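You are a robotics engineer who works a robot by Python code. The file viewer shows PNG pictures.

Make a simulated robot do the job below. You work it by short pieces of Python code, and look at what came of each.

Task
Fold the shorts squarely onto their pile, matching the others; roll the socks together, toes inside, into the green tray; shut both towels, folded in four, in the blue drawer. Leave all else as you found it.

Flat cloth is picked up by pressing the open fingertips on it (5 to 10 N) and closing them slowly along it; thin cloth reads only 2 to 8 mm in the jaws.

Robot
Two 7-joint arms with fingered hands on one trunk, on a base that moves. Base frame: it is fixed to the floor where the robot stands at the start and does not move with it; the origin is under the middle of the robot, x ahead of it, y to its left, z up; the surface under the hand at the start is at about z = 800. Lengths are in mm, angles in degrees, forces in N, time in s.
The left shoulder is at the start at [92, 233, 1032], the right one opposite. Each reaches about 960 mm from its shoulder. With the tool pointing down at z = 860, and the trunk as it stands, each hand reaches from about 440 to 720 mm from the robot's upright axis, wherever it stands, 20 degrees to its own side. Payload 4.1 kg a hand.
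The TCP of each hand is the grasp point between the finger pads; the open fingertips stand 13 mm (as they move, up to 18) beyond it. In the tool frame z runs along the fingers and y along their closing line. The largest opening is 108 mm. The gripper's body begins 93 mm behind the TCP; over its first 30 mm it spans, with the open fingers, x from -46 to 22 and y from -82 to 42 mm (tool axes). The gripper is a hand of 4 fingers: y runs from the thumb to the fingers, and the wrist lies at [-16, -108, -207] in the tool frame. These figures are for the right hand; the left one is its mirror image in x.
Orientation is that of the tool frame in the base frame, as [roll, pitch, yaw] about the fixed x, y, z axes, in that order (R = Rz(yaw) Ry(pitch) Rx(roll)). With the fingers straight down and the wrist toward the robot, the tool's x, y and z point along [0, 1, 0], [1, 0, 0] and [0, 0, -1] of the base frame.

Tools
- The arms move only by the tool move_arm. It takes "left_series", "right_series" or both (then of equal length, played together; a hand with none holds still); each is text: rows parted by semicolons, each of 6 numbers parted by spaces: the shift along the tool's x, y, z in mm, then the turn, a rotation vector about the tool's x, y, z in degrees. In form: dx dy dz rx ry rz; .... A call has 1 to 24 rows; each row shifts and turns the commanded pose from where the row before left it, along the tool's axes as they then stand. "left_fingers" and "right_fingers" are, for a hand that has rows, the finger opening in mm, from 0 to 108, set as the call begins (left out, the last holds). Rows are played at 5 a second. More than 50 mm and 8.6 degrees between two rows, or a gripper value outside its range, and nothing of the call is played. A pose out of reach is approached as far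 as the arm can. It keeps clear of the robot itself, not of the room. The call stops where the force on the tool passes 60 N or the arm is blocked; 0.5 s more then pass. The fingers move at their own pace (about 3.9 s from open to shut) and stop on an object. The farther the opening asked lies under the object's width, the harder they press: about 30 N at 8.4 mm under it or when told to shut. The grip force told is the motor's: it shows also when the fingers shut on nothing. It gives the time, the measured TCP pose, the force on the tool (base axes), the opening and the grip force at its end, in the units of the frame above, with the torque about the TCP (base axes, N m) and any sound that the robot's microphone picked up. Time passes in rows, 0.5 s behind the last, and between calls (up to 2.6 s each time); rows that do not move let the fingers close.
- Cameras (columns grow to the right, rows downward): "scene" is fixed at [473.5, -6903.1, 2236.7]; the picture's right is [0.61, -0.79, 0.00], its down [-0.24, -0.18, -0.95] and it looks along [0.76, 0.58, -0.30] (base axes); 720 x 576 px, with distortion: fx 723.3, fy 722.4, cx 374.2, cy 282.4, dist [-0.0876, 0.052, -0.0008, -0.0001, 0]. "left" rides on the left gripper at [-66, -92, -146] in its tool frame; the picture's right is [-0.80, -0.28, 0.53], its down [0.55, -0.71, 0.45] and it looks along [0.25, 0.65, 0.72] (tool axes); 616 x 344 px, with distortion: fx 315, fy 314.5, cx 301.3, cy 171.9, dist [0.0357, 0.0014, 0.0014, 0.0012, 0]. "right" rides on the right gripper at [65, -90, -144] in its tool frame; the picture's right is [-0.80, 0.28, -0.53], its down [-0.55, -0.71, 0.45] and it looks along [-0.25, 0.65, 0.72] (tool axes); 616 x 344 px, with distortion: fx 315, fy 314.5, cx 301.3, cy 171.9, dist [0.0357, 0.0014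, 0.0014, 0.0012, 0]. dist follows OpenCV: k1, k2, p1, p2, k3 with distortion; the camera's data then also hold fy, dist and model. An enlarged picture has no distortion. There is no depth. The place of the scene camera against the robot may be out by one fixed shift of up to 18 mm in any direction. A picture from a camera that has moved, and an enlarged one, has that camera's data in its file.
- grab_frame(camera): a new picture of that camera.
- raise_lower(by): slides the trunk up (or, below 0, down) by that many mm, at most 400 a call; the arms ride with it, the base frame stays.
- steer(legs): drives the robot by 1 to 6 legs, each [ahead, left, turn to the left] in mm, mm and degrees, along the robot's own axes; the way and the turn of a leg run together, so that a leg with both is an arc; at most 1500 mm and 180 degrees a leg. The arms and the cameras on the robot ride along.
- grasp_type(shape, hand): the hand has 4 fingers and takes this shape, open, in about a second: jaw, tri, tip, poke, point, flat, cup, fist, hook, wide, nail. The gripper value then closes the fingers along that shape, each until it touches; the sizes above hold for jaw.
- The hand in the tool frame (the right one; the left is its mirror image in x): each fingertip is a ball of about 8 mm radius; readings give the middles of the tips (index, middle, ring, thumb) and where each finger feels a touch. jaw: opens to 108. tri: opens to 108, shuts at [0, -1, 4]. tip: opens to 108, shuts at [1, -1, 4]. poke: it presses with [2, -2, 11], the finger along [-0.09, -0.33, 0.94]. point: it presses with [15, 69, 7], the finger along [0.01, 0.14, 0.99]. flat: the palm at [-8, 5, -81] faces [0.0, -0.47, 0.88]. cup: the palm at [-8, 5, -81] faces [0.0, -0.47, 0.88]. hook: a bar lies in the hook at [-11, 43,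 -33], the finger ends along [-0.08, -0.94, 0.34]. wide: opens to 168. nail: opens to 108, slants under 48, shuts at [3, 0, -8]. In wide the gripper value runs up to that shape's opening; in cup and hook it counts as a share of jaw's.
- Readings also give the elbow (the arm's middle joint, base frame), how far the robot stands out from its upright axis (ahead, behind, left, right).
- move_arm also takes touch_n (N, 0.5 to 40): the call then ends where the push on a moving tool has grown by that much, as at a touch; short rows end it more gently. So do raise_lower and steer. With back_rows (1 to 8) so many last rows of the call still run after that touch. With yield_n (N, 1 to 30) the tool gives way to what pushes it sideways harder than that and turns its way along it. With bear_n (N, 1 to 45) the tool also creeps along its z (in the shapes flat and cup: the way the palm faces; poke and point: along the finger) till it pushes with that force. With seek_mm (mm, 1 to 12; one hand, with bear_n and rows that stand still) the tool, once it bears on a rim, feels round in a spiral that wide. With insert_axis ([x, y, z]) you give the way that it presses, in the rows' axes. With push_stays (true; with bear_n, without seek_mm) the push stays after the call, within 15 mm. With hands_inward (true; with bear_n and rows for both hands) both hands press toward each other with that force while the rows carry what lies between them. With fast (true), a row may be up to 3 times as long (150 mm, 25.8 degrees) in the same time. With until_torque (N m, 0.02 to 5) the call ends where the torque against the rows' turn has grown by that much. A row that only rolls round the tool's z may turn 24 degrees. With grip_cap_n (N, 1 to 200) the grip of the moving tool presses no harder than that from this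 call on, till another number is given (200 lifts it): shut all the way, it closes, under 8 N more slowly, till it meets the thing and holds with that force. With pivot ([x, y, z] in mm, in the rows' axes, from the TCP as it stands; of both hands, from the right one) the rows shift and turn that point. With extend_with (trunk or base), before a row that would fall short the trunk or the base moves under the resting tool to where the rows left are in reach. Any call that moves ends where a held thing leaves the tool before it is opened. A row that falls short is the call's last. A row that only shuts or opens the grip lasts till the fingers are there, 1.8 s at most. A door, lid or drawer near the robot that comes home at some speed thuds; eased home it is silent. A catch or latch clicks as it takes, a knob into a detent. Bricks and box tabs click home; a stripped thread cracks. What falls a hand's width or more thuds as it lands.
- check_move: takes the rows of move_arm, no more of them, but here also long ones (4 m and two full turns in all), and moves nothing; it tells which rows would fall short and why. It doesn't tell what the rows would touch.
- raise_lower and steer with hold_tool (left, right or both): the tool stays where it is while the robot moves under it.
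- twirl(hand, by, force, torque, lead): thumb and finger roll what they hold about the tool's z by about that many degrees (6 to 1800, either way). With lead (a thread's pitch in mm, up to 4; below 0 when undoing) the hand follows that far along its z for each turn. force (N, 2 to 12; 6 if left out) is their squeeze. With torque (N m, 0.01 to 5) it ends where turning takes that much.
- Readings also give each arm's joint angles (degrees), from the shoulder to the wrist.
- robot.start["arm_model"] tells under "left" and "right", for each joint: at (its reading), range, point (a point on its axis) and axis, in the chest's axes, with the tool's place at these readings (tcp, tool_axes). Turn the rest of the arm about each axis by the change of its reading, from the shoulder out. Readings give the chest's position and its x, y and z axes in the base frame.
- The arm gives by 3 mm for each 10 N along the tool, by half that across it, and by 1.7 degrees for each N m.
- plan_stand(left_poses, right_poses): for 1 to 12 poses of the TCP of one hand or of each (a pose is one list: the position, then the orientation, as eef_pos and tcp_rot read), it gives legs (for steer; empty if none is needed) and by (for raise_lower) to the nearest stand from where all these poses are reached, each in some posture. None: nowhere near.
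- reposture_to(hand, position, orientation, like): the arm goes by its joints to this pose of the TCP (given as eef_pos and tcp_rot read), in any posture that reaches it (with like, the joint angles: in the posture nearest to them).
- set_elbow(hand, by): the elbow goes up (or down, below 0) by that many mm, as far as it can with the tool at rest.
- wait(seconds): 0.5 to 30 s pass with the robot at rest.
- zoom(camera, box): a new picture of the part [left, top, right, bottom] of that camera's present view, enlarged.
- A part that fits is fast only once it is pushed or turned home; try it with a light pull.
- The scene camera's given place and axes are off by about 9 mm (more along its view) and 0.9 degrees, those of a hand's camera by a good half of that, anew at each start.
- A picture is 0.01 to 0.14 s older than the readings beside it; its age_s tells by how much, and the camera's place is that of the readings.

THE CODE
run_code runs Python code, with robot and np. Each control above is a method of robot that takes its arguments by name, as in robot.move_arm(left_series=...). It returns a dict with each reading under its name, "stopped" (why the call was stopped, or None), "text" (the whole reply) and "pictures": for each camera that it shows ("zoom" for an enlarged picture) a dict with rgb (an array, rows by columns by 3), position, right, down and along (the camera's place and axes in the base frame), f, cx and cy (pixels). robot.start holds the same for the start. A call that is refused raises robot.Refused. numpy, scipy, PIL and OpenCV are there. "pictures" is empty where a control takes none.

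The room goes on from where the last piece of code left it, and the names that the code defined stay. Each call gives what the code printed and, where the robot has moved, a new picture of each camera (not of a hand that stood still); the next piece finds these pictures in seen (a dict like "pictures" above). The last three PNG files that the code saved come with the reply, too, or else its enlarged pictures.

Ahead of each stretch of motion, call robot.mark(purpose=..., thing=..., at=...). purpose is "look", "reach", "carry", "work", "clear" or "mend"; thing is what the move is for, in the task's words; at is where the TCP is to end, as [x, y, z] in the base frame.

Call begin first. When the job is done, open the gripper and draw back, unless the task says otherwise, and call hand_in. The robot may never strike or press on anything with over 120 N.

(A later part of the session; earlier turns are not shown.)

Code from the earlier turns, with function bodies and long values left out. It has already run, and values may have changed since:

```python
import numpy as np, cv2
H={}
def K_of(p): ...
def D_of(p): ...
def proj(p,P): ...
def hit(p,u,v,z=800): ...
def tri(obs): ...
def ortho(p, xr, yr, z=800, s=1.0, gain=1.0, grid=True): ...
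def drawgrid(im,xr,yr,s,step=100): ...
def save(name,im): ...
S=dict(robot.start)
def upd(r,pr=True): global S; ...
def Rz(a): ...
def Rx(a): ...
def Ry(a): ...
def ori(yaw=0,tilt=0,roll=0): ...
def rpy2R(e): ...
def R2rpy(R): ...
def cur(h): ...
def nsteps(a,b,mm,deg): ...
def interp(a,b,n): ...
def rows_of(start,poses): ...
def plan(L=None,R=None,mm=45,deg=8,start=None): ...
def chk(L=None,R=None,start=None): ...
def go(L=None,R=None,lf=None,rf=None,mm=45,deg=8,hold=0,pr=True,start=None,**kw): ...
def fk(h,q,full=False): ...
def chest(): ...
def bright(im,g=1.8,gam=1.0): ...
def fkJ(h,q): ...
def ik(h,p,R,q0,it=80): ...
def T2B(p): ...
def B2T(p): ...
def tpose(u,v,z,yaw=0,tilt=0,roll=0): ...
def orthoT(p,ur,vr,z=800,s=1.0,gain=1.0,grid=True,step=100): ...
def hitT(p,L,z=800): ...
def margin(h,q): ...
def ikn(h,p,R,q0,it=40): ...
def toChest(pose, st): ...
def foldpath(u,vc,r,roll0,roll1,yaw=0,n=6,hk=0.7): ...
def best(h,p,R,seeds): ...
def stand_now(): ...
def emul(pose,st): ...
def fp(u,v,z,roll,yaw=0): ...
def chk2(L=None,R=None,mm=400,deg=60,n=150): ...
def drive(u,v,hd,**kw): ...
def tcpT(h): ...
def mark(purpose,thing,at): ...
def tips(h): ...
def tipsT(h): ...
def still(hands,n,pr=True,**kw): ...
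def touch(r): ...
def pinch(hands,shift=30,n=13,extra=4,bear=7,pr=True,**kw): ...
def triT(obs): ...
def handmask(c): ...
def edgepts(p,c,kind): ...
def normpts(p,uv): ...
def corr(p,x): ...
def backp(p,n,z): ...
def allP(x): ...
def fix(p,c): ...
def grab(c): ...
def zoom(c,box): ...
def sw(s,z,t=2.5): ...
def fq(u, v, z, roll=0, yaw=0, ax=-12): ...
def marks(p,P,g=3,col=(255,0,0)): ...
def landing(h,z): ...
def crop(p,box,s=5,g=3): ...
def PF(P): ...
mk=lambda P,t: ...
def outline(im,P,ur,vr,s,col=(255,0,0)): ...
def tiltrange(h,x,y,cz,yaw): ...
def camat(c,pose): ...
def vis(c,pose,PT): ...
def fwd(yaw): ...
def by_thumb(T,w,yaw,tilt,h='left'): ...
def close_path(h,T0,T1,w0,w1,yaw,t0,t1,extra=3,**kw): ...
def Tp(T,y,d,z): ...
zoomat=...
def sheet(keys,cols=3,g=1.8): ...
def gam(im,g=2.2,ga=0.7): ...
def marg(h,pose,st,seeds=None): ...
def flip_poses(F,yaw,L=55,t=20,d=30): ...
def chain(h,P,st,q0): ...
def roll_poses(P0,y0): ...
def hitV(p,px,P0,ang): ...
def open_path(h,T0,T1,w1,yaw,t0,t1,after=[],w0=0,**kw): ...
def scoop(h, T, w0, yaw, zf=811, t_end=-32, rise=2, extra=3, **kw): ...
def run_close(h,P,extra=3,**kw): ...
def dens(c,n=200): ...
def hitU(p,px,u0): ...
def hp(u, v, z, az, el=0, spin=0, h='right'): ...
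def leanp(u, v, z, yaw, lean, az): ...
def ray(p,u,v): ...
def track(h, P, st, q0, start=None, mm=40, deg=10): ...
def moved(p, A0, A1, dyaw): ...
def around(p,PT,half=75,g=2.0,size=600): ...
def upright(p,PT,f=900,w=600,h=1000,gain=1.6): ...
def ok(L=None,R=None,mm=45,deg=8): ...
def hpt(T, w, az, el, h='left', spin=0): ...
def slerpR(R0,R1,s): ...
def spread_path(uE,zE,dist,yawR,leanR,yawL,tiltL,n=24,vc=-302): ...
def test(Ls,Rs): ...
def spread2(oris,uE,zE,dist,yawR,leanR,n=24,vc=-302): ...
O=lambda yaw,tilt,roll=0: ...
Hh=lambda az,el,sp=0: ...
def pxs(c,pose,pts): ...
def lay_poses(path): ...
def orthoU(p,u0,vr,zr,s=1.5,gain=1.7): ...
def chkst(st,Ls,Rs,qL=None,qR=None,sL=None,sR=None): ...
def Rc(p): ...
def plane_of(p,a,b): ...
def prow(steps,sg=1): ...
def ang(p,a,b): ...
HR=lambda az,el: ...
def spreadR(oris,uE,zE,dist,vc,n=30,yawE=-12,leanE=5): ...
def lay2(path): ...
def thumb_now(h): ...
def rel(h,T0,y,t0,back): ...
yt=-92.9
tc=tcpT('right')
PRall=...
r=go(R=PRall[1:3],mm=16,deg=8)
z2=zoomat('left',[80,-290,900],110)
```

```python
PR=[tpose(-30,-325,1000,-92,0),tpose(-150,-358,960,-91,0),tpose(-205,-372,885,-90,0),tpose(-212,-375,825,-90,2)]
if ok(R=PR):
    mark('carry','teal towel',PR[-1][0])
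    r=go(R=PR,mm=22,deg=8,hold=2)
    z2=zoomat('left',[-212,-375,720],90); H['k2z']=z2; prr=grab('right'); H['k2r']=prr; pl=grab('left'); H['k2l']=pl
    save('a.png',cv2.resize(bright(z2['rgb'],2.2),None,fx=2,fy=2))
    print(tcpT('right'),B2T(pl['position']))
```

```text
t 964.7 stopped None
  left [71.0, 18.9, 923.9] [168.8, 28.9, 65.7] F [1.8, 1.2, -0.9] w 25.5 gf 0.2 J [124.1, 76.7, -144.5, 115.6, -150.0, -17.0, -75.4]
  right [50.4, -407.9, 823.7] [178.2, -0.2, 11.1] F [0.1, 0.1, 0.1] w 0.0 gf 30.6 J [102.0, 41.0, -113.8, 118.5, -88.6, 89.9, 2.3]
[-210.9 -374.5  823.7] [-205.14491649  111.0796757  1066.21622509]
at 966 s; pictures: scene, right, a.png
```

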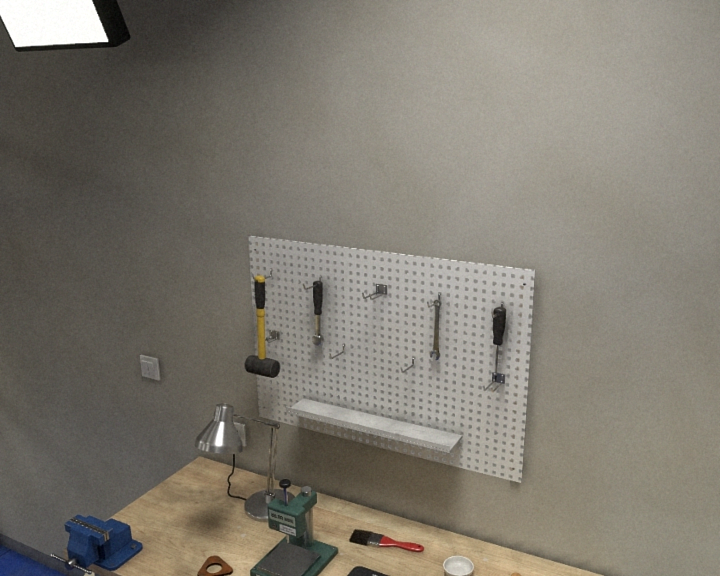

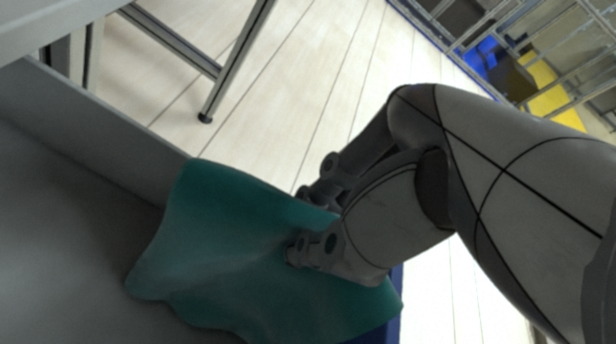

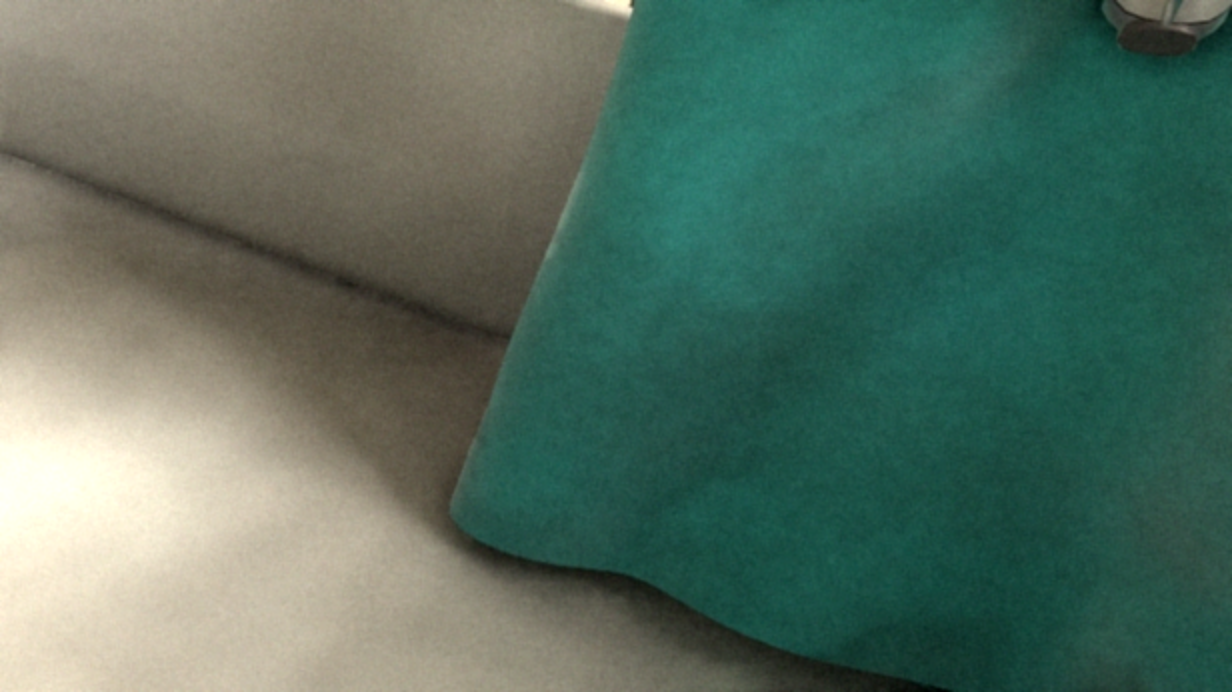

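```python
triT([(z2,456/2,522/2),(prr,128,288)])
triT([(z2,625/2,574/2),(prr,168,299)])
# floor/wall line in both views -> floor height and wall place
o1,n1=plane_of(z2,(2/2,152/2),(505/2,338/2))
zr=zoom('right',[0,80,200,192]); 
save('a.png',np.hstack([bright(zr['rgb'],2.5),cv2.resize(bright(pl['rgb'],2.0),(616,346))]))
for v in (-420,-425,-430):
    for u in (-50,):
        print(v,(n1@o1-n1[0]*u-n1[1]*v)/n1[2])
```

```text
[-142.7 -341.1  651.4] [array([2.5, 0.5]), array([-1.3, -0.3])]
[-177.  -346.7  651.6] [array([2.4, 0.2]), array([-1.1, -0.2])]
-420 646.2645089903573
-425 642.3013050848106
-430 638.3381011792636
at 966 s; pictures: a.png
```

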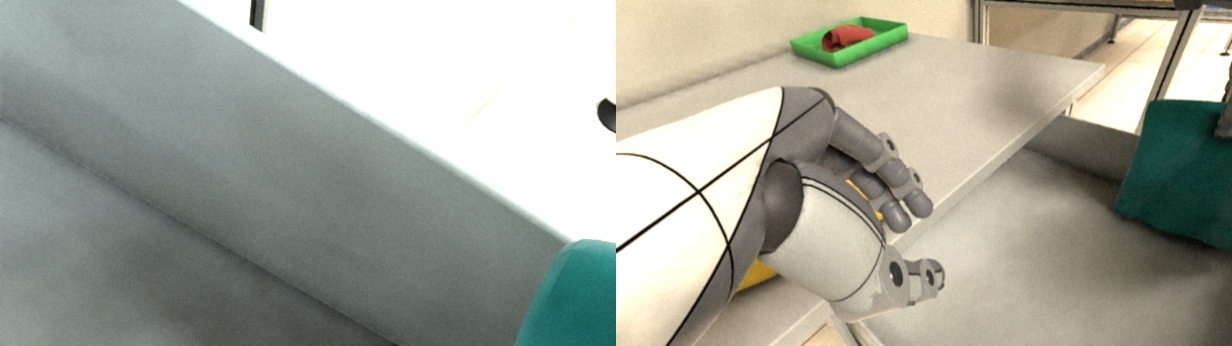

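```python
o2,n2=plane_of(zr,(2,120),(396,343))
for u in (-20,-80,-140):
    x=np.linalg.solve(np.array([n1[1:],n2[1:]]),[n1@o1-n1[0]*u,n2@o2-n2[0]*u]); print(u,x.round(1))
o3,n3=plane_of(zr,(186,2),(565,243))
print('wall top z',[(n3@o3-n3[0]*u-n3[1]*(-428))/n3[2] for u in (-60,-140)])
```

```text
-20 [-421.9  645. ]
-80 [-422.3  644.3]
-140 [-422.7  643.6]
wall top z [np.float64(737.02121070211), np.float64(735.6033360167088)]
at 966 s; pictures: none, as the robot has not moved
```

```python
uT=-218
lay=[(-364,815,3),(-338,801,5),(-306,775,9),(-274,742,14),(-246,709,21),(-224,684,28),(-210,672,33)]
PR=[tpose(-212+(uT+212)*min(1,i/2),v,z,-90,t) for i,(v,z,t) in enumerate(lay)]
rel_=[tpose(uT,-190,676,-90,32),tpose(uT,-150,682,-90,28),tpose(uT,-140,730,-90,15)]
rr=chk2(R=PR+rel_,mm=45,deg=8,n=300)
if 'every row is in reach' in rr['text']:
    mark('work','teal towel',PR[-1][0])
    r=go(R=PR,mm=13,deg=5)
    prr=grab('right'); pl=grab('left'); H['k3r']=prr;H['k3l']=pl
    save('a.png',np.vstack([cv2.resize(bright(pl['rgb'],2.0),None,fx=2,fy=2),cv2.resize(bright(prr['rgb'],2.0),None,fx=2,fy=2)]))
    print(tcpT('right'),tipsT('right'),B2T(S['right_elbow']))
```

```text
12 rows: right hand would fall short: row 10 (row 10: the arm would meet the robot's body; short by 24.0 mm and 2.0 degrees; another posture of the arm reaches the last pose; with extend_with the robot looks for a place from which the rows are in reach)
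at 966 s; pictures: scene
```

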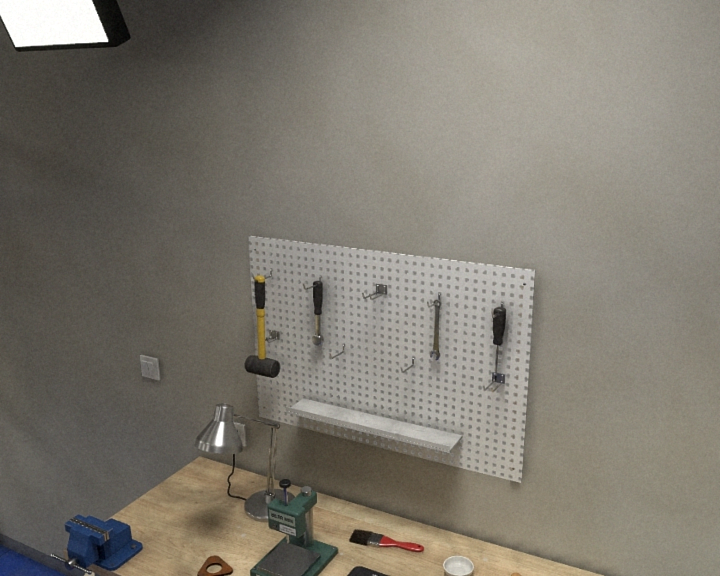

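```python
for tE,rel_ in ((33,[(-192,675,30),(-168,680,22),(-150,692,12),(-146,745,4)]),(30,[(-190,675,27),(-165,680,20),(-148,690,12),(-146,745,4)]),(33,[(-190,675,31),(-165,680,26),(-148,688,20),(-146,745,8)])):
    lay[-1]=(-210,672,tE)
    PR=[tpose(-212+(uT+212)*min(1,i/2),v,z,-90,t) for i,(v,z,t) in enumerate(lay)]
    chk2(R=PR+[tpose(uT,v,z,-90,t) for v,z,t in rel_],mm=25,deg=8,n=300)
```

```text
19 rows: every row is in reach
    19 rows: every row is in reach
    19 rows: every row is in reach
at 966 s; pictures: scene
```

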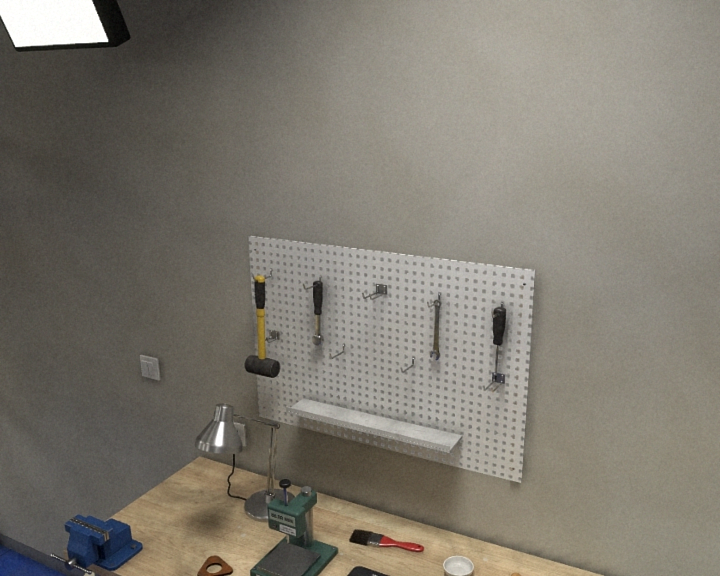

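```python
lay[-1]=(-210,672,33)
PR=[tpose(-212+(uT+212)*min(1,i/2),v,z,-90,t) for i,(v,z,t) in enumerate(lay)]
mark('work','teal towel',PR[-1][0])
r=go(R=PR,mm=13,deg=5)
prr=grab('right'); pl=grab('left'); H['k3r']=prr;H['k3l']=pl
save('a.png',np.vstack([cv2.resize(bright(pl['rgb'],2.0),None,fx=2,fy=2),cv2.resize(bright(prr['rgb'],2.0),None,fx=2,fy=2)]))
print(tcpT('right'),tipsT('right'),B2T(S['right_elbow']),[l for l in r['text'].split('\n') if 'reach' in l])
```

```text
t 970.8 stopped None
  left [70.9, 19.0, 924.0] [168.8, 28.9, 65.7] F [1.7, 1.4, -0.9] w 25.5 gf 0.1 J [124.4, 76.6, -144.6, 115.6, -150.0, -16.8, -75.3]
  right [12.6, -248.9, 672.1] [146.8, 0.3, 10.7] F [-0.2, -1.6, 2.6] w 0.0 gf 29.9 J [83.3, -9.1, -121.3, 61.4, -83.5, 115.2, -2.6]
[-217.7 -211.2  672.1] [[-207.4 -218.   670.7]
 [-228.7 -222.   670.1]
 [-245.1 -212.   672.1]
 [-217.2 -200.8  661. ]] [-215.96743096 -246.31700868 1020.        ] []
at 971 s; pictures: scene, right, a.png
```

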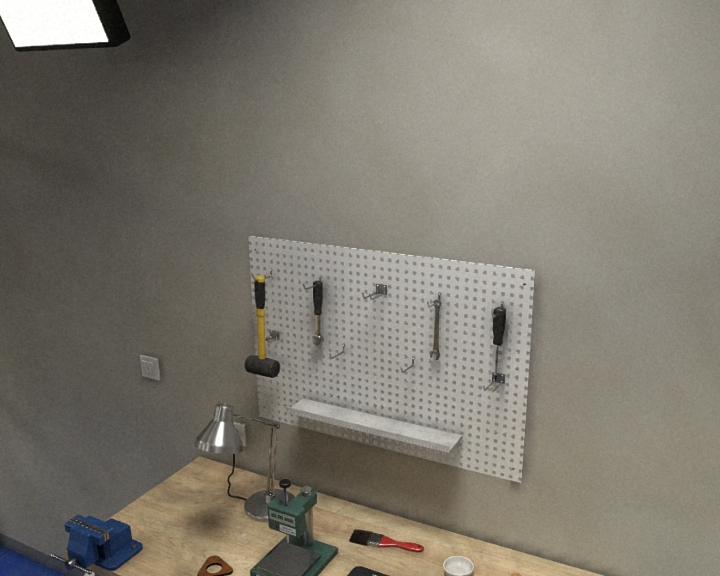

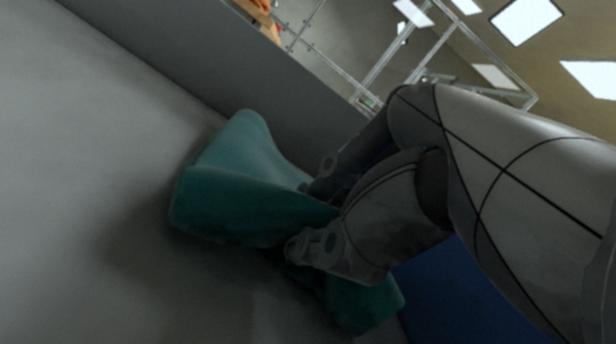

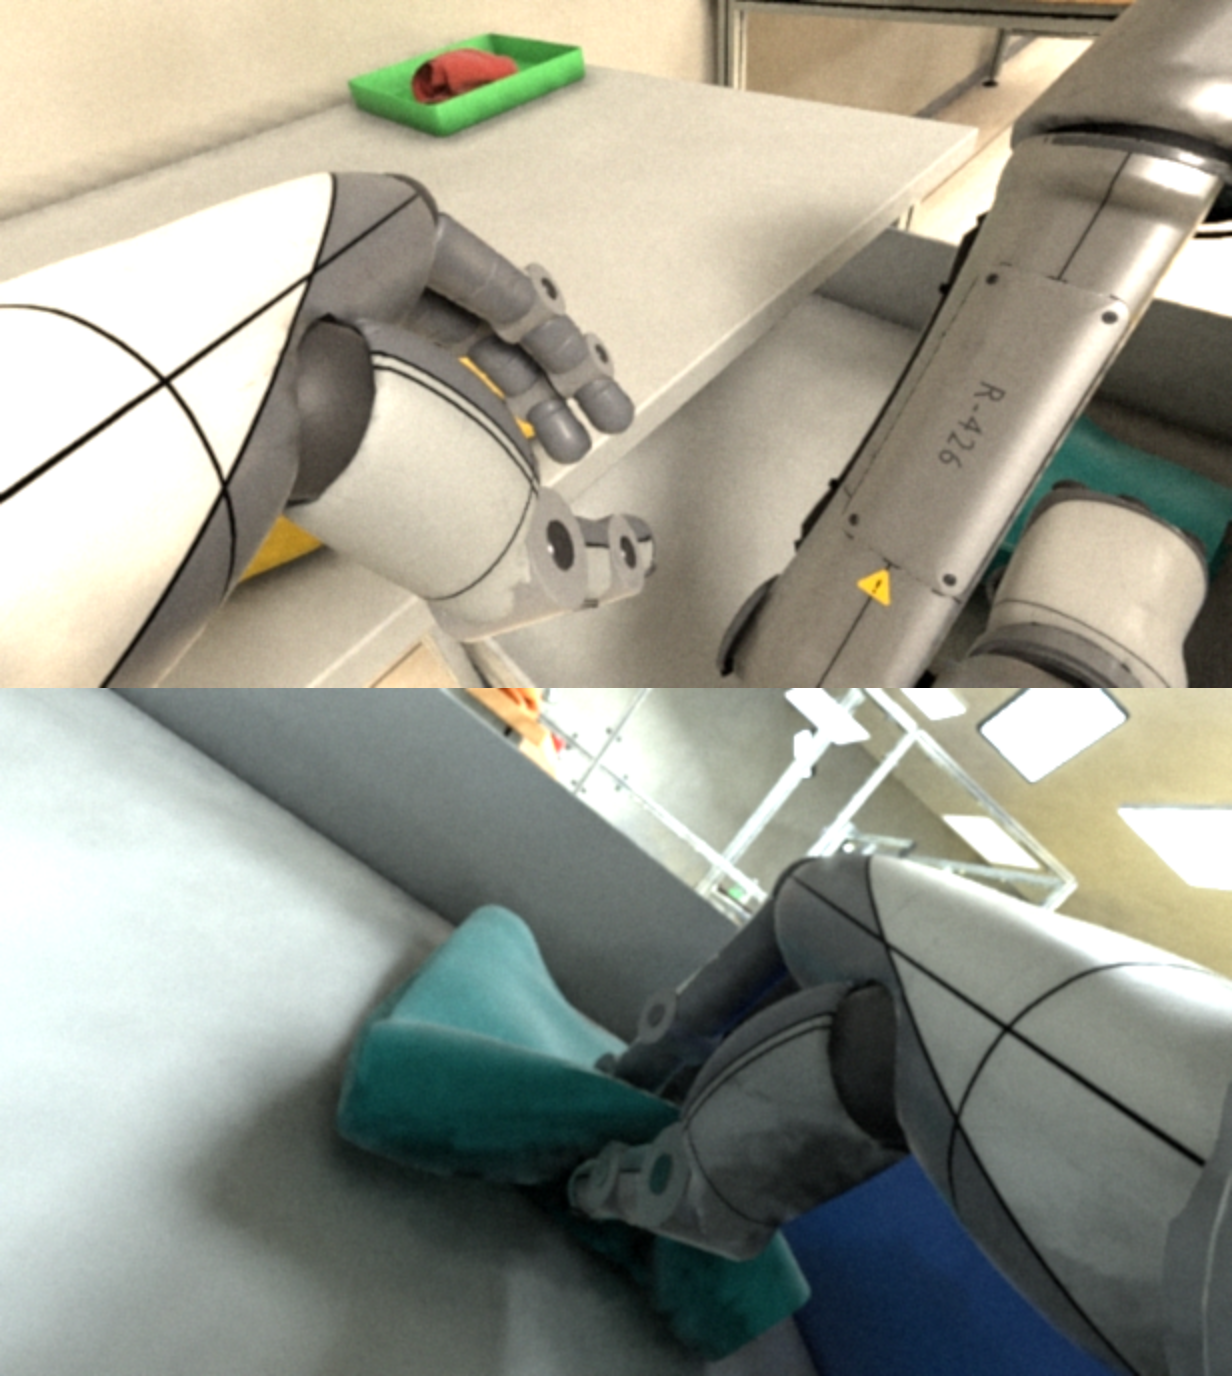

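```python
tc=tcpT('right'); yv=np.array([0,-np.cos(np.radians(33)),np.sin(np.radians(33))])
PR=[tpose(*(np.array([uT,-210,672])+yv*1.6*i),-90,33) for i in range(1,7)]
PR+=[tpose(uT,v,z,-90,t) for v,z,t in ((-205,678,32),(-188,680,30),(-168,686,26),(-152,702,20),(-150,760,8),(-180,850,0))]
rr=chk2(R=PR,mm=25,deg=8,n=300)
if 'every row is in reach' in rr['text']:
    mark('clear','teal towel',PR[-1][0])
    r=go(R=PR,rf=36,mm=25,deg=8)
    prr=grab('right'); pl=grab('left'); H['k4r']=prr;H['k4l']=pl
    save('a.png',np.vstack([cv2.resize(bright(pl['rgb'],2.0),None,fx=2,fy=2),cv2.resize(bright(prr['rgb'],2.0),None,fx=2,fy=2)]))
    save('b.png',np.hstack([orthoT(pl,(-350,-50),(-450,-100),z=668,s=1.7,gain=2.2,step=50),orthoT(prr,(-350,-50),(-450,-100),z=668,s=1.7,gain=2.2,step=50)]))
```

```text
17 rows: every row is in reach
t 974.7 stopped None
  left [71.1, 18.7, 923.9] [168.8, 28.9, 65.7] F [1.4, 1.4, -1.3] w 25.5 gf 0.0 J [124.2, 76.6, -144.5, 115.6, -150.0, -16.9, -75.3]
  right [5.3, -218.8, 849.1] [-179.8, -0.5, 11.3] F [1.0, 0.5, 0.3] w 37.0 gf 0.0 J [104.4, 17.5, -101.0, 99.6, -75.9, 96.7, 6.5]
at 975 s; pictures: scene, right, a.png, b.png
```

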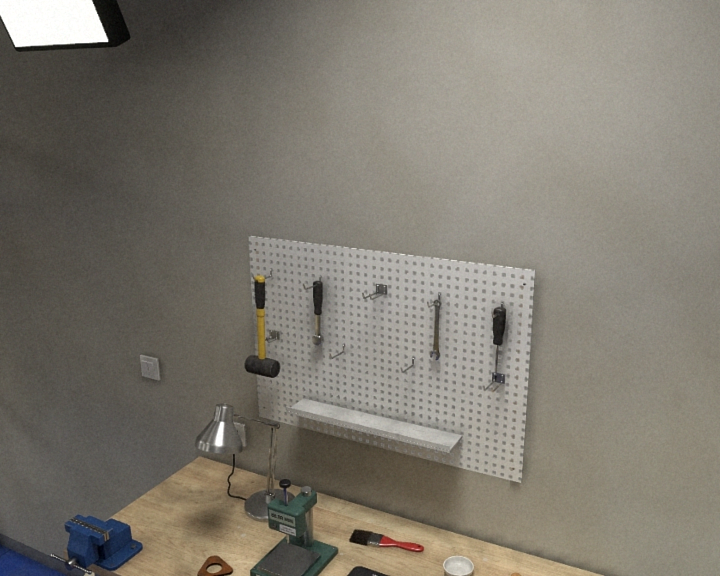

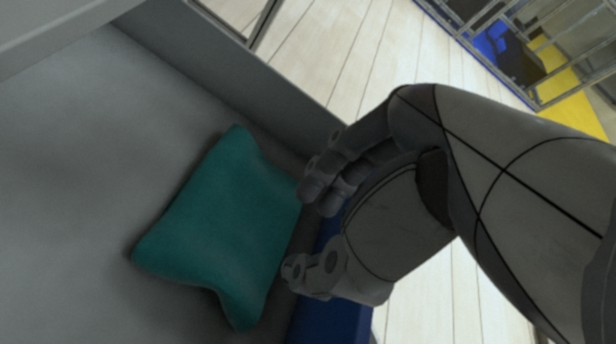

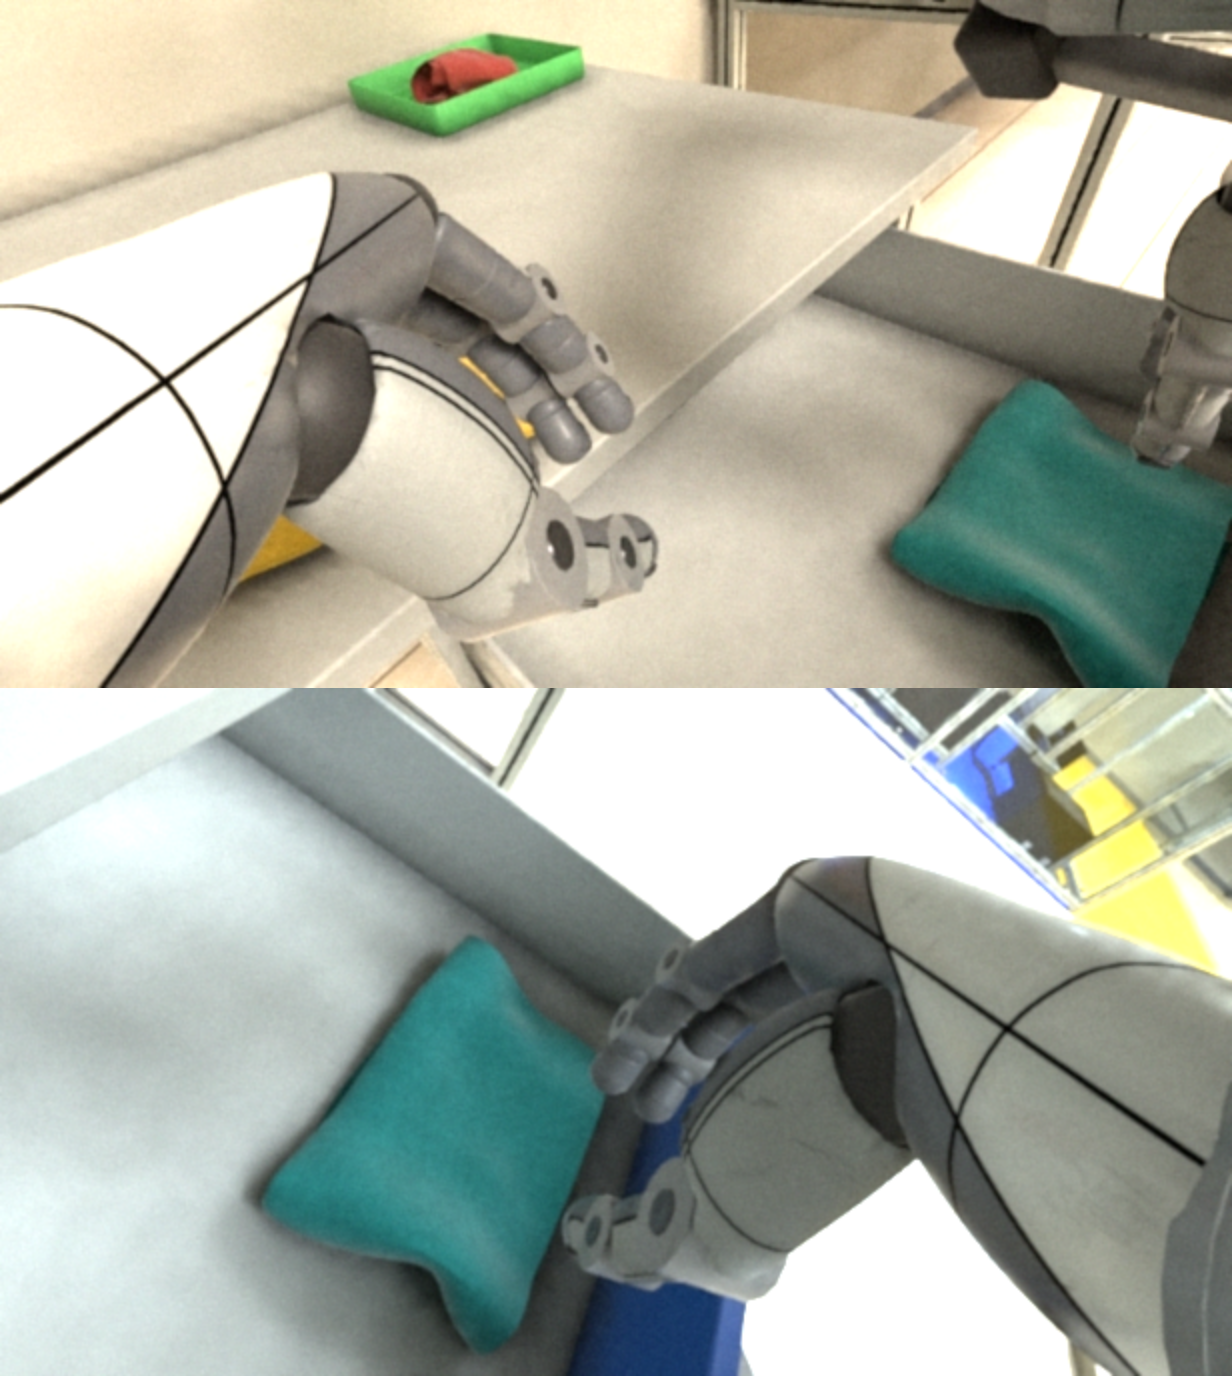

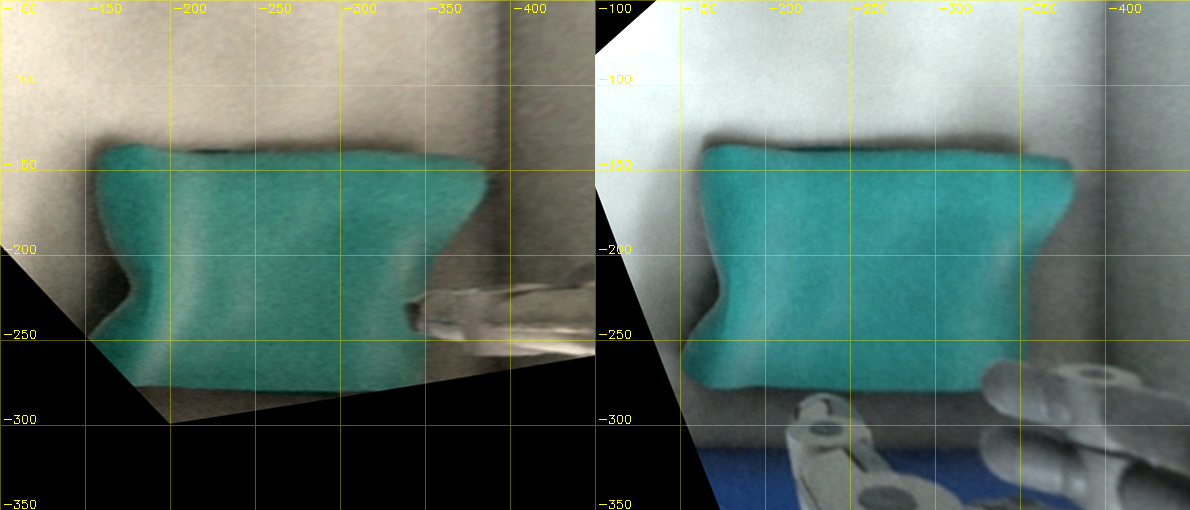

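```python
pts=[(-215,-360,655),(-280,-360,655),(55,165,820),(55,130,900),(-125,20,650),(-125,-130,660)]
for pose in ((-130,-450,930,30,-5,20),(-130,-450,930,30,-10,25),(-130,-450,930,40,-5,15),(-130,-450,930,35,0,25),(-110,-430,930,30,10,29)):
    print(pose,pxs('right',tpose(*pose),pts),ok(R=[tpose(-190,-300,900,-45,0),tpose(*pose)]))
Cy=np.array([130,151.]); yy=76.7
PL=[tpose(-20,90,930,10,8,-10),tpose(80,130,910,50,3),tpose(*Cy,850,yy,0)]
lay=[(20,815,3),(-10,801,5),(-45,775,9),(-75,742,14),(-103,709,21),(-125,684,28),(-135,672,33),(-160,680,30),(-195,702,20),(-195,760,8)]
chk2(L=PL+[tpose(*Cy,816,yy,0),tpose(Cy[0]-10,Cy[1]-42,816,yy,0),tpose(110,110,995,yy,0),tpose(-50,40,1000,86,0),tpose(-120,25,880,90,0)]+[tpose(-120,v,z,90,t) for v,z,t in lay],mm=150,deg=25,n=300)
print(stand_now())
```

```text
(-130, -450, 930, 30, -5, 20) [(166, 298), (112, 337), '-', '-', (100, 92), (143, 144)] False
(-130, -450, 930, 30, -10, 25) [(194, 289), (148, 326), '-', '-', (121, 94), (163, 143)] False
(-130, -450, 930, 40, -5, 15) [(155, 271), (96, 298), '-', '-', (134, 60), (164, 118)] False
(-130, -450, 930, 35, 0, 25) [(177, 317), '-', '-', '-', (135, 120), (168, 167)] False
(-110, -430, 930, 30, 10, 29) ['-', '-', (153, 50), (154, 12), (109, 183), (145, 229)] False
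    23 rows: left hand would fall short: row 13, 14, 15, 16, 17, 18, 19, 20, 21, 22, 23 (row 13: the arm would meet the other arm; short by 54.0 mm and 1.0 degrees; the last pose is in reach with the trunk moved by 250.0 mm; with extend_with the robot looks for a place from which the rows are in reach)
(np.float64(-631.6118445477293), np.float64(-182.94397455782766), 0.0, 1111.3)
at 975 s; pictures: scene
```

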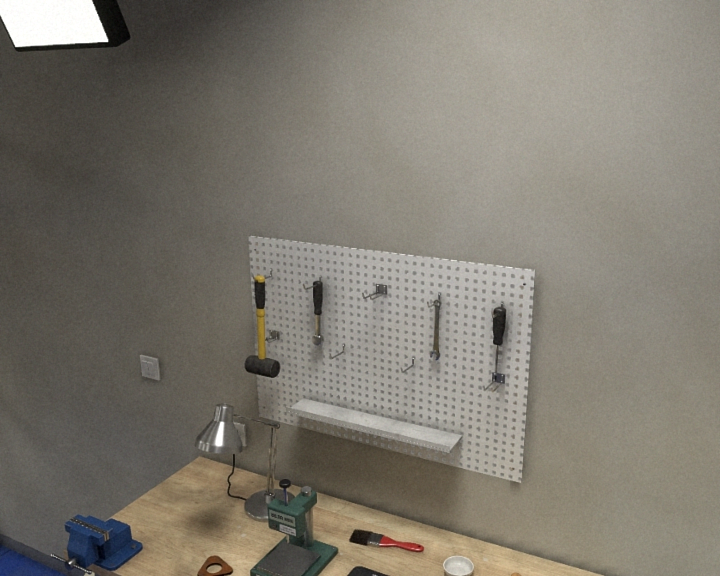

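```python
for pose,mid in (((-130,-450,930,30,-10,25),(-190,-300,900,-45,0)),((-130,-450,930,30,-10,25),(-150,-350,920,-30,-10,0)),((-110,-470,930,20,-10,20),(-130,-380,920,-40,-10,0)),((-90,-450,930,25,0,25),(-120,-380,920,-40,-5,5)),((-90,-430,930,25,10,28),(-120,-380,920,-40,0,5))):
    print(pose,pxs('right',tpose(*pose),pts)); chk2(R=[tpose(*mid),tpose(*pose)],mm=45,deg=8,n=200)
```

```text
(-130, -450, 930, 30, -10, 25) [(194, 289), (148, 326), '-', '-', (121, 94), (163, 143)]
    16 rows: right hand would fall short: row 16 (row 16: joint 7 at its end (1 is at the shoulder); short by 5.0 mm and 2.0 degrees; another posture of the arm reaches the last pose; with extend_with the robot lo
(-130, -450, 930, 30, -10, 25) [(194, 289), (148, 326), '-', '-', (121, 94), (163, 143)]
    16 rows: right hand would fall short: row 16 (row 16: joint 7 at its end (1 is at the shoulder); short by 4.0 mm and 2.0 degrees; another posture of the arm reaches the last pose; with extend_with the robot lo
(-110, -470, 930, 20, -10, 20) [(149, 300), '-', '-', '-', (35, 94), (95, 147)]
    15 rows: every row is in reach
(-90, -450, 930, 25, 0, 25) ['-', '-', '-', '-', (64, 147), (110, 196)]
    16 rows: right hand would fall short: row 16 (row 16: joint 7 at its end (1 is at the shoulder); short by 7.0 mm and 6.0 degrees; another posture of the arm reaches the last pose; with extend_with the robot lo
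(-90, -430, 930, 25, 10, 28) ['-', '-', (110, 49), (108, 8), (67, 195), (110, 243)]
    16 rows: right hand would fall short: row 16 (row 16: joint 7 at its end (1 is at the shoulder); short by 6.0 mm and 7.0 degrees; another posture of the arm reaches the last pose; with extend_with the robot lo
at 975 s; pictures: scene
```

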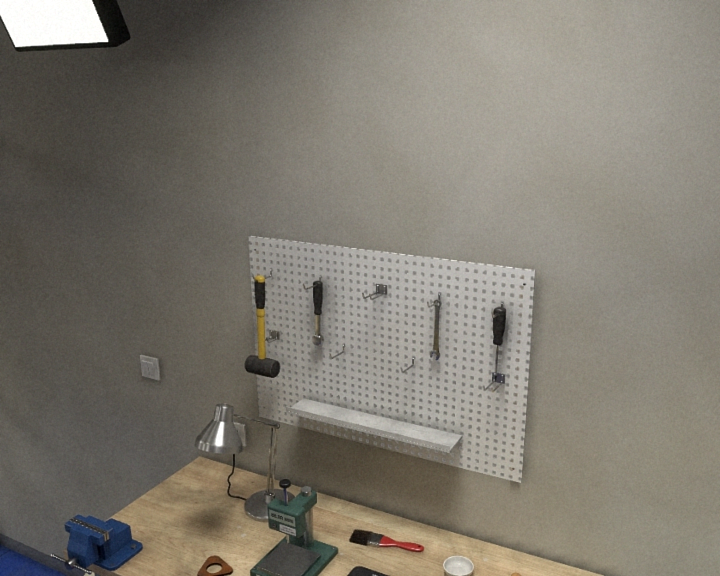

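```python
A1=(-150,-455,930,12,-10,20)
print(pxs('right',tpose(*A1),pts))
for pose in ((-130,-450,930,15,12,30),(-130,-450,930,15,8,36),(-130,-450,930,10,15,36)):
    print(pose,pxs('right',tpose(*pose),pts)); chk2(R=[tpose(-170,-340,910,-40,-8,0),tpose(*A1),tpose(*pose)],mm=45,deg=8,n=200)
Lall=PL+[tpose(*Cy,816,yy,0),tpose(Cy[0]-10,Cy[1]-42,816,yy,0),tpose(110,110,995,yy,0),tpose(-50,40,1000,86,0),tpose(-120,25,880,90,0)]+[tpose(-120,v,z,90,t) for v,z,t in lay]
Rall=[tpose(-170,-340,910,-40,-8,0),tpose(*A1)]+[tpose(-130,-450,930,15,12,30)]*(len(Lall)-2)
rows=plan(Lall,Rall,mm=300,deg=60); print(len(rows['left']))
rr=robot.check_move(left_series='; '.join(rows['left']),right_series='; '.join(rows['right'])); print([l[:260] for l in rr['text'].split('\n') if 'fingertips at' not in l])
```

```text
[(180, 295), '-', '-', '-', (24, 109), (98, 155)]
(-130, -450, 930, 15, 12, 30) ['-', '-', (67, 64), (63, 22), (40, 216), (98, 254)]
    18 rows: every row is in reach
(-130, -450, 930, 15, 8, 36) ['-', '-', (89, 79), (80, 40), (79, 224), (132, 257)]
    18 rows: every row is in reach
(-130, -450, 930, 10, 15, 36) ['-', '-', (58, 108), (52, 68), (38, 261), (99, 293)]
    18 rows: every row is in reach
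18
['every row is in reach']
at 975 s; pictures: scene
```

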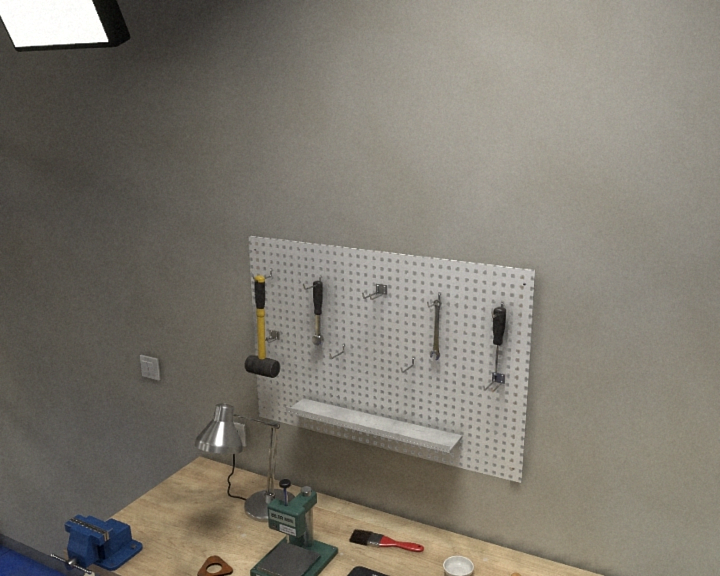

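```python
A1=(-160,-455,930,12,-15,20)
PL=[tpose(-60,80,945,-5,6,-14),tpose(-10,130,975,15,0)]; PR=[tpose(-175,-340,910,-40,-10,0),tpose(*A1)]
if ok(L=PL,R=PR):
    mark('reach','yellow towel',T2B([*Cy,817]))
    r=go(L=PL,R=PR,lf=90,mm=35,deg=8)
    prr=grab('right'); pl=grab('left'); H['m1r']=prr;H['m1l']=pl
    z1=zoomat('right',[-215,-340,660],100)
    save('a.png',cv2.resize(bright(z1['rgb'],2.2),None,fx=2,fy=2))
    save('b.png',orthoT(pl,(-20,300),(-100,400),z=810,s=2,gain=1.8,step=50))
```

```text
at 975 s; pictures: scene
```

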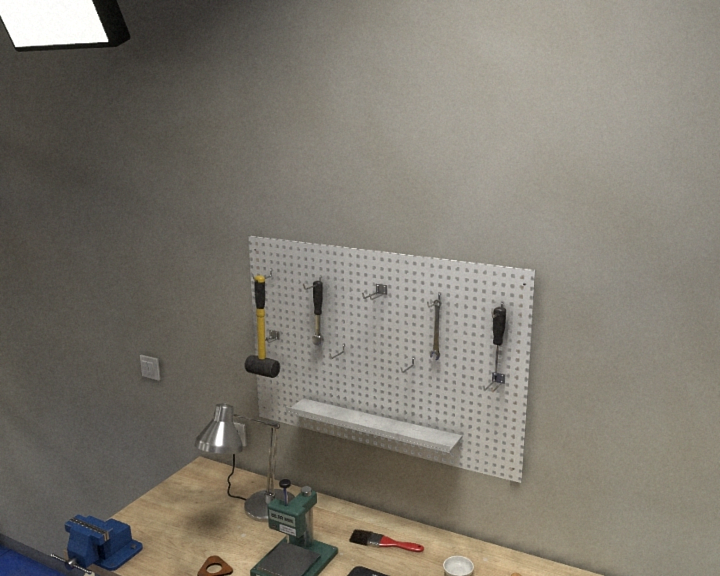

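```python
chk2(L=PL,R=PR,mm=45,deg=8,n=260)
for PL in ([tpose(-50,70,930,0,8,-15),tpose(0,110,950,25,5)],[tpose(-20,90,930,10,8,-10),tpose(30,130,960,30,3)]):
  for A1 in ((-160,-455,930,12,-15,20),(-150,-455,930,12,-10,20)):
    PR=[tpose(-170,-340,910,-40,-8,0),tpose(*A1)]
    chk2(L=PL,R=PR,mm=45,deg=8,n=160)
```

```text
14 rows: left hand would fall short: row 4, 5, 6, 7, 8, 9, 10, 11, 12, 13, 14 (row 4: joint 3, 5 at its end (1 is at the shoulder); short by 9.0 mm and 4.0 degrees; another posture of the arm reaches the last pose; with extend_with the robot looks for a place from whic
    14 rows: every row is in reach
    14 rows: every row is in reach
    14 rows: every row is in reach
    14 rows: every row is in reach
at 975 s; pictures: scene
```

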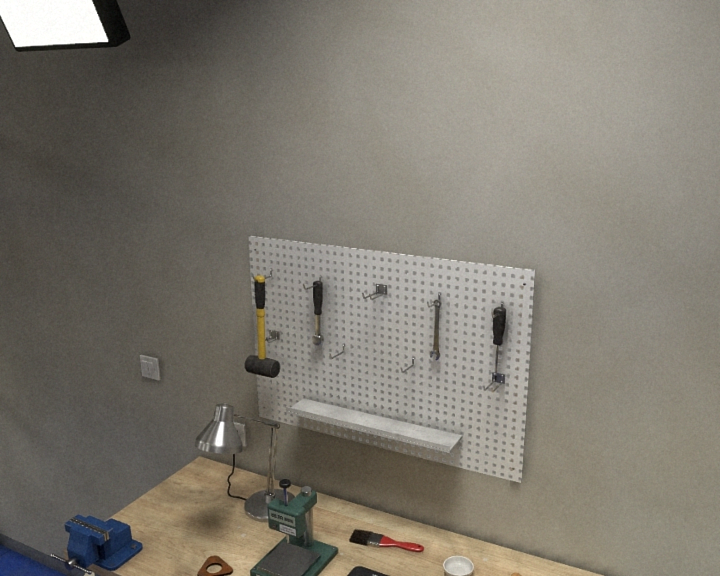

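```python
A1=(-160,-455,930,12,-15,20)
PL=[tpose(-20,90,930,10,8,-10),tpose(30,130,960,30,3)]; PR=[tpose(-170,-340,910,-40,-8,0),tpose(*A1)]
mark('reach','yellow towel',T2B([*Cy,817]))
r=go(L=PL,R=PR,lf=90,mm=35,deg=8)
prr=grab('right'); pl=grab('left'); H['m1r']=prr;H['m1l']=pl
z1=zoomat('right',[-215,-340,660],100)
save('a.png',cv2.resize(bright(z1['rgb'],2.2),None,fx=2,fy=2))
save('b.png',np.vstack([orthoT(p_,(-20,300),(-100,400),z=810,s=2,gain=1.8,step=50) for p_ in (pl,H['g7l'])]))
print(tcpT('left'),tcpT('right'))
```

```text
t 978.7 stopped None
  left [190.6, 132.0, 960.9] [176.9, 0.0, 131.0] F [1.4, -1.6, -2.3] w 89.6 gf 0.1 J [117.5, 66.9, -122.2, 99.5, -105.5, 58.1, -89.3]
  right [115.1, -476.9, 930.3] [-164.0, -19.2, 107.6] F [0.5, 0.1, 2.4] w 37.0 gf 0.0 J [93.6, 95.2, -103.2, 118.1, -73.1, 42.7, -150.1]
[ 29.7 128.7 960.9] [-160.6 -454.6  930.3]
at 979 s; pictures: scene, right, left, a.png, b.png
```

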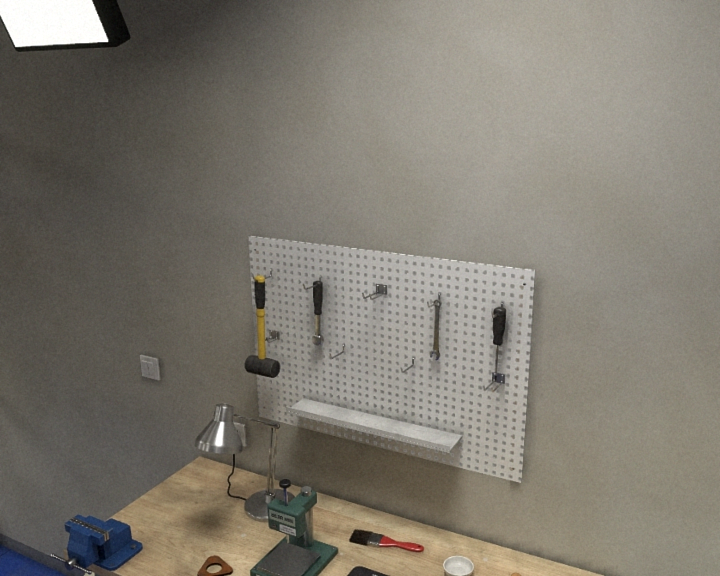

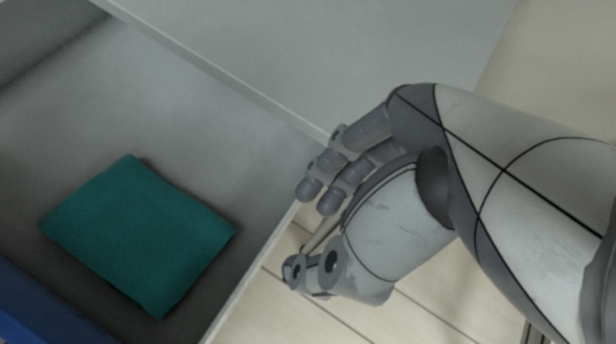

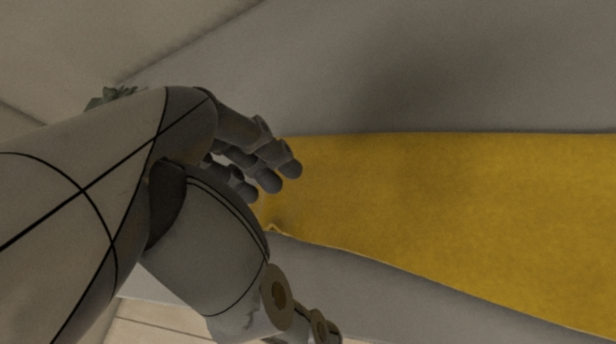

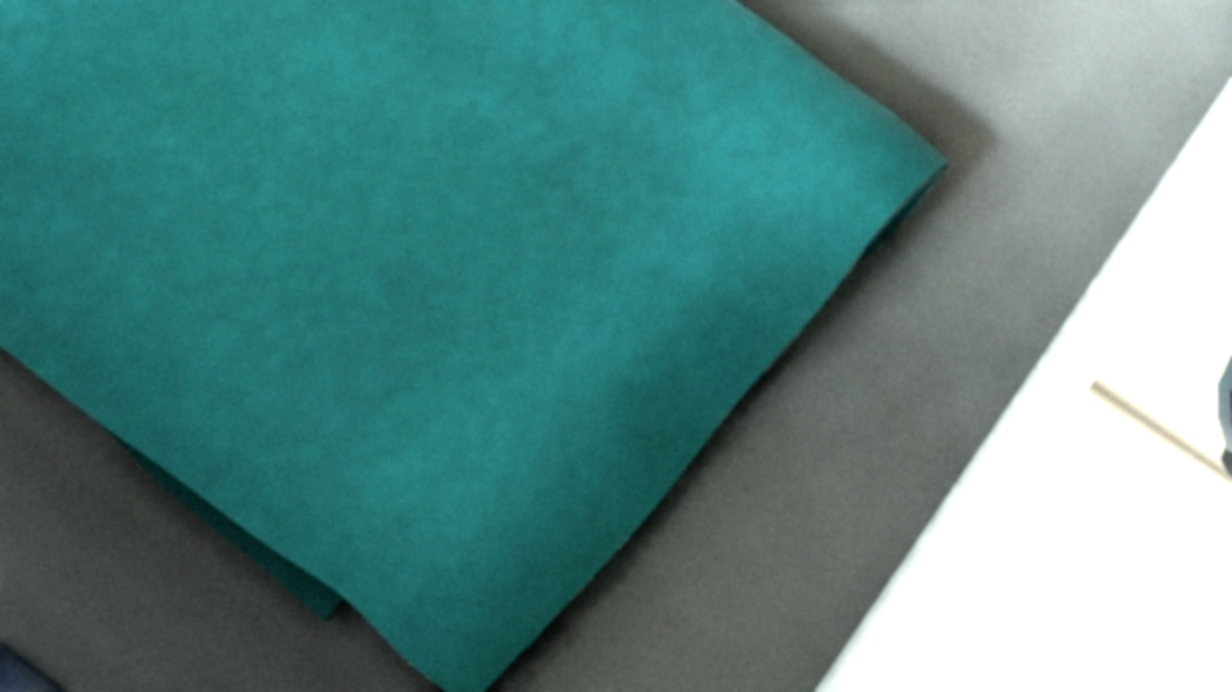

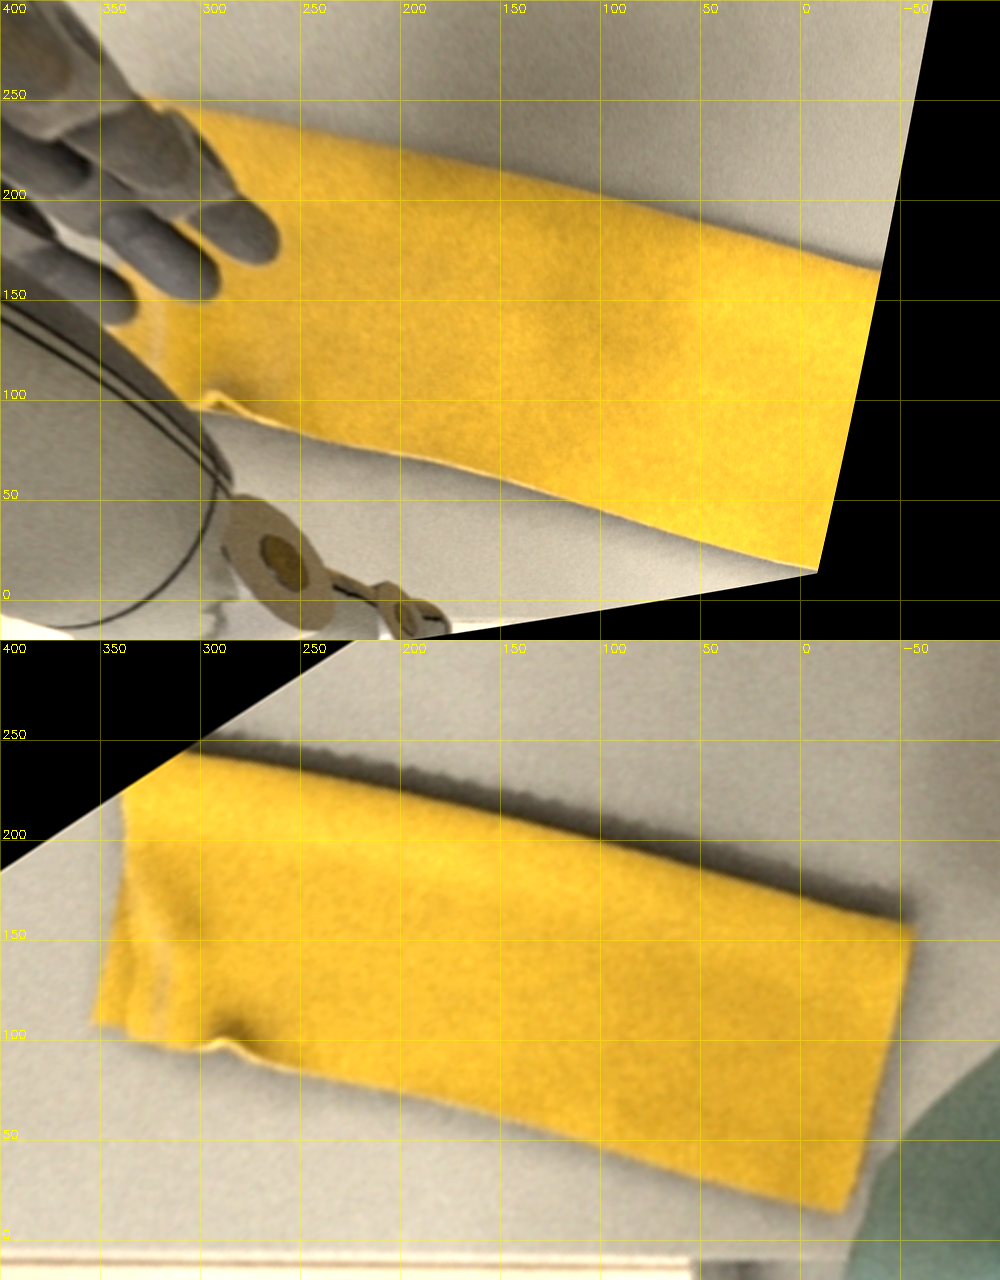

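```python
print(tcpT('left'), tcpT('right'))
```

```text
[ 29.7 128.7 960.9] [-160.6 -454.6  930.3]
at 979 s; pictures: none, as the robot has not moved
```

```python
pl=grab('left'); pr_=grab('right')
save('a.png',pl['rgb']); save('b.png',pr_['rgb'])
save('c.png',orthoT(pl,(-150,400),(-200,450),z=803,s=1.3))
print(stand_now()); print(Cy,yy)
```

```text
(np.float64(-631.6118445477293), np.float64(-182.94397455782766), 0.0, 1110.6)
[130. 151.] 76.7
at 979 s; pictures: a.png, b.png, c.png
```

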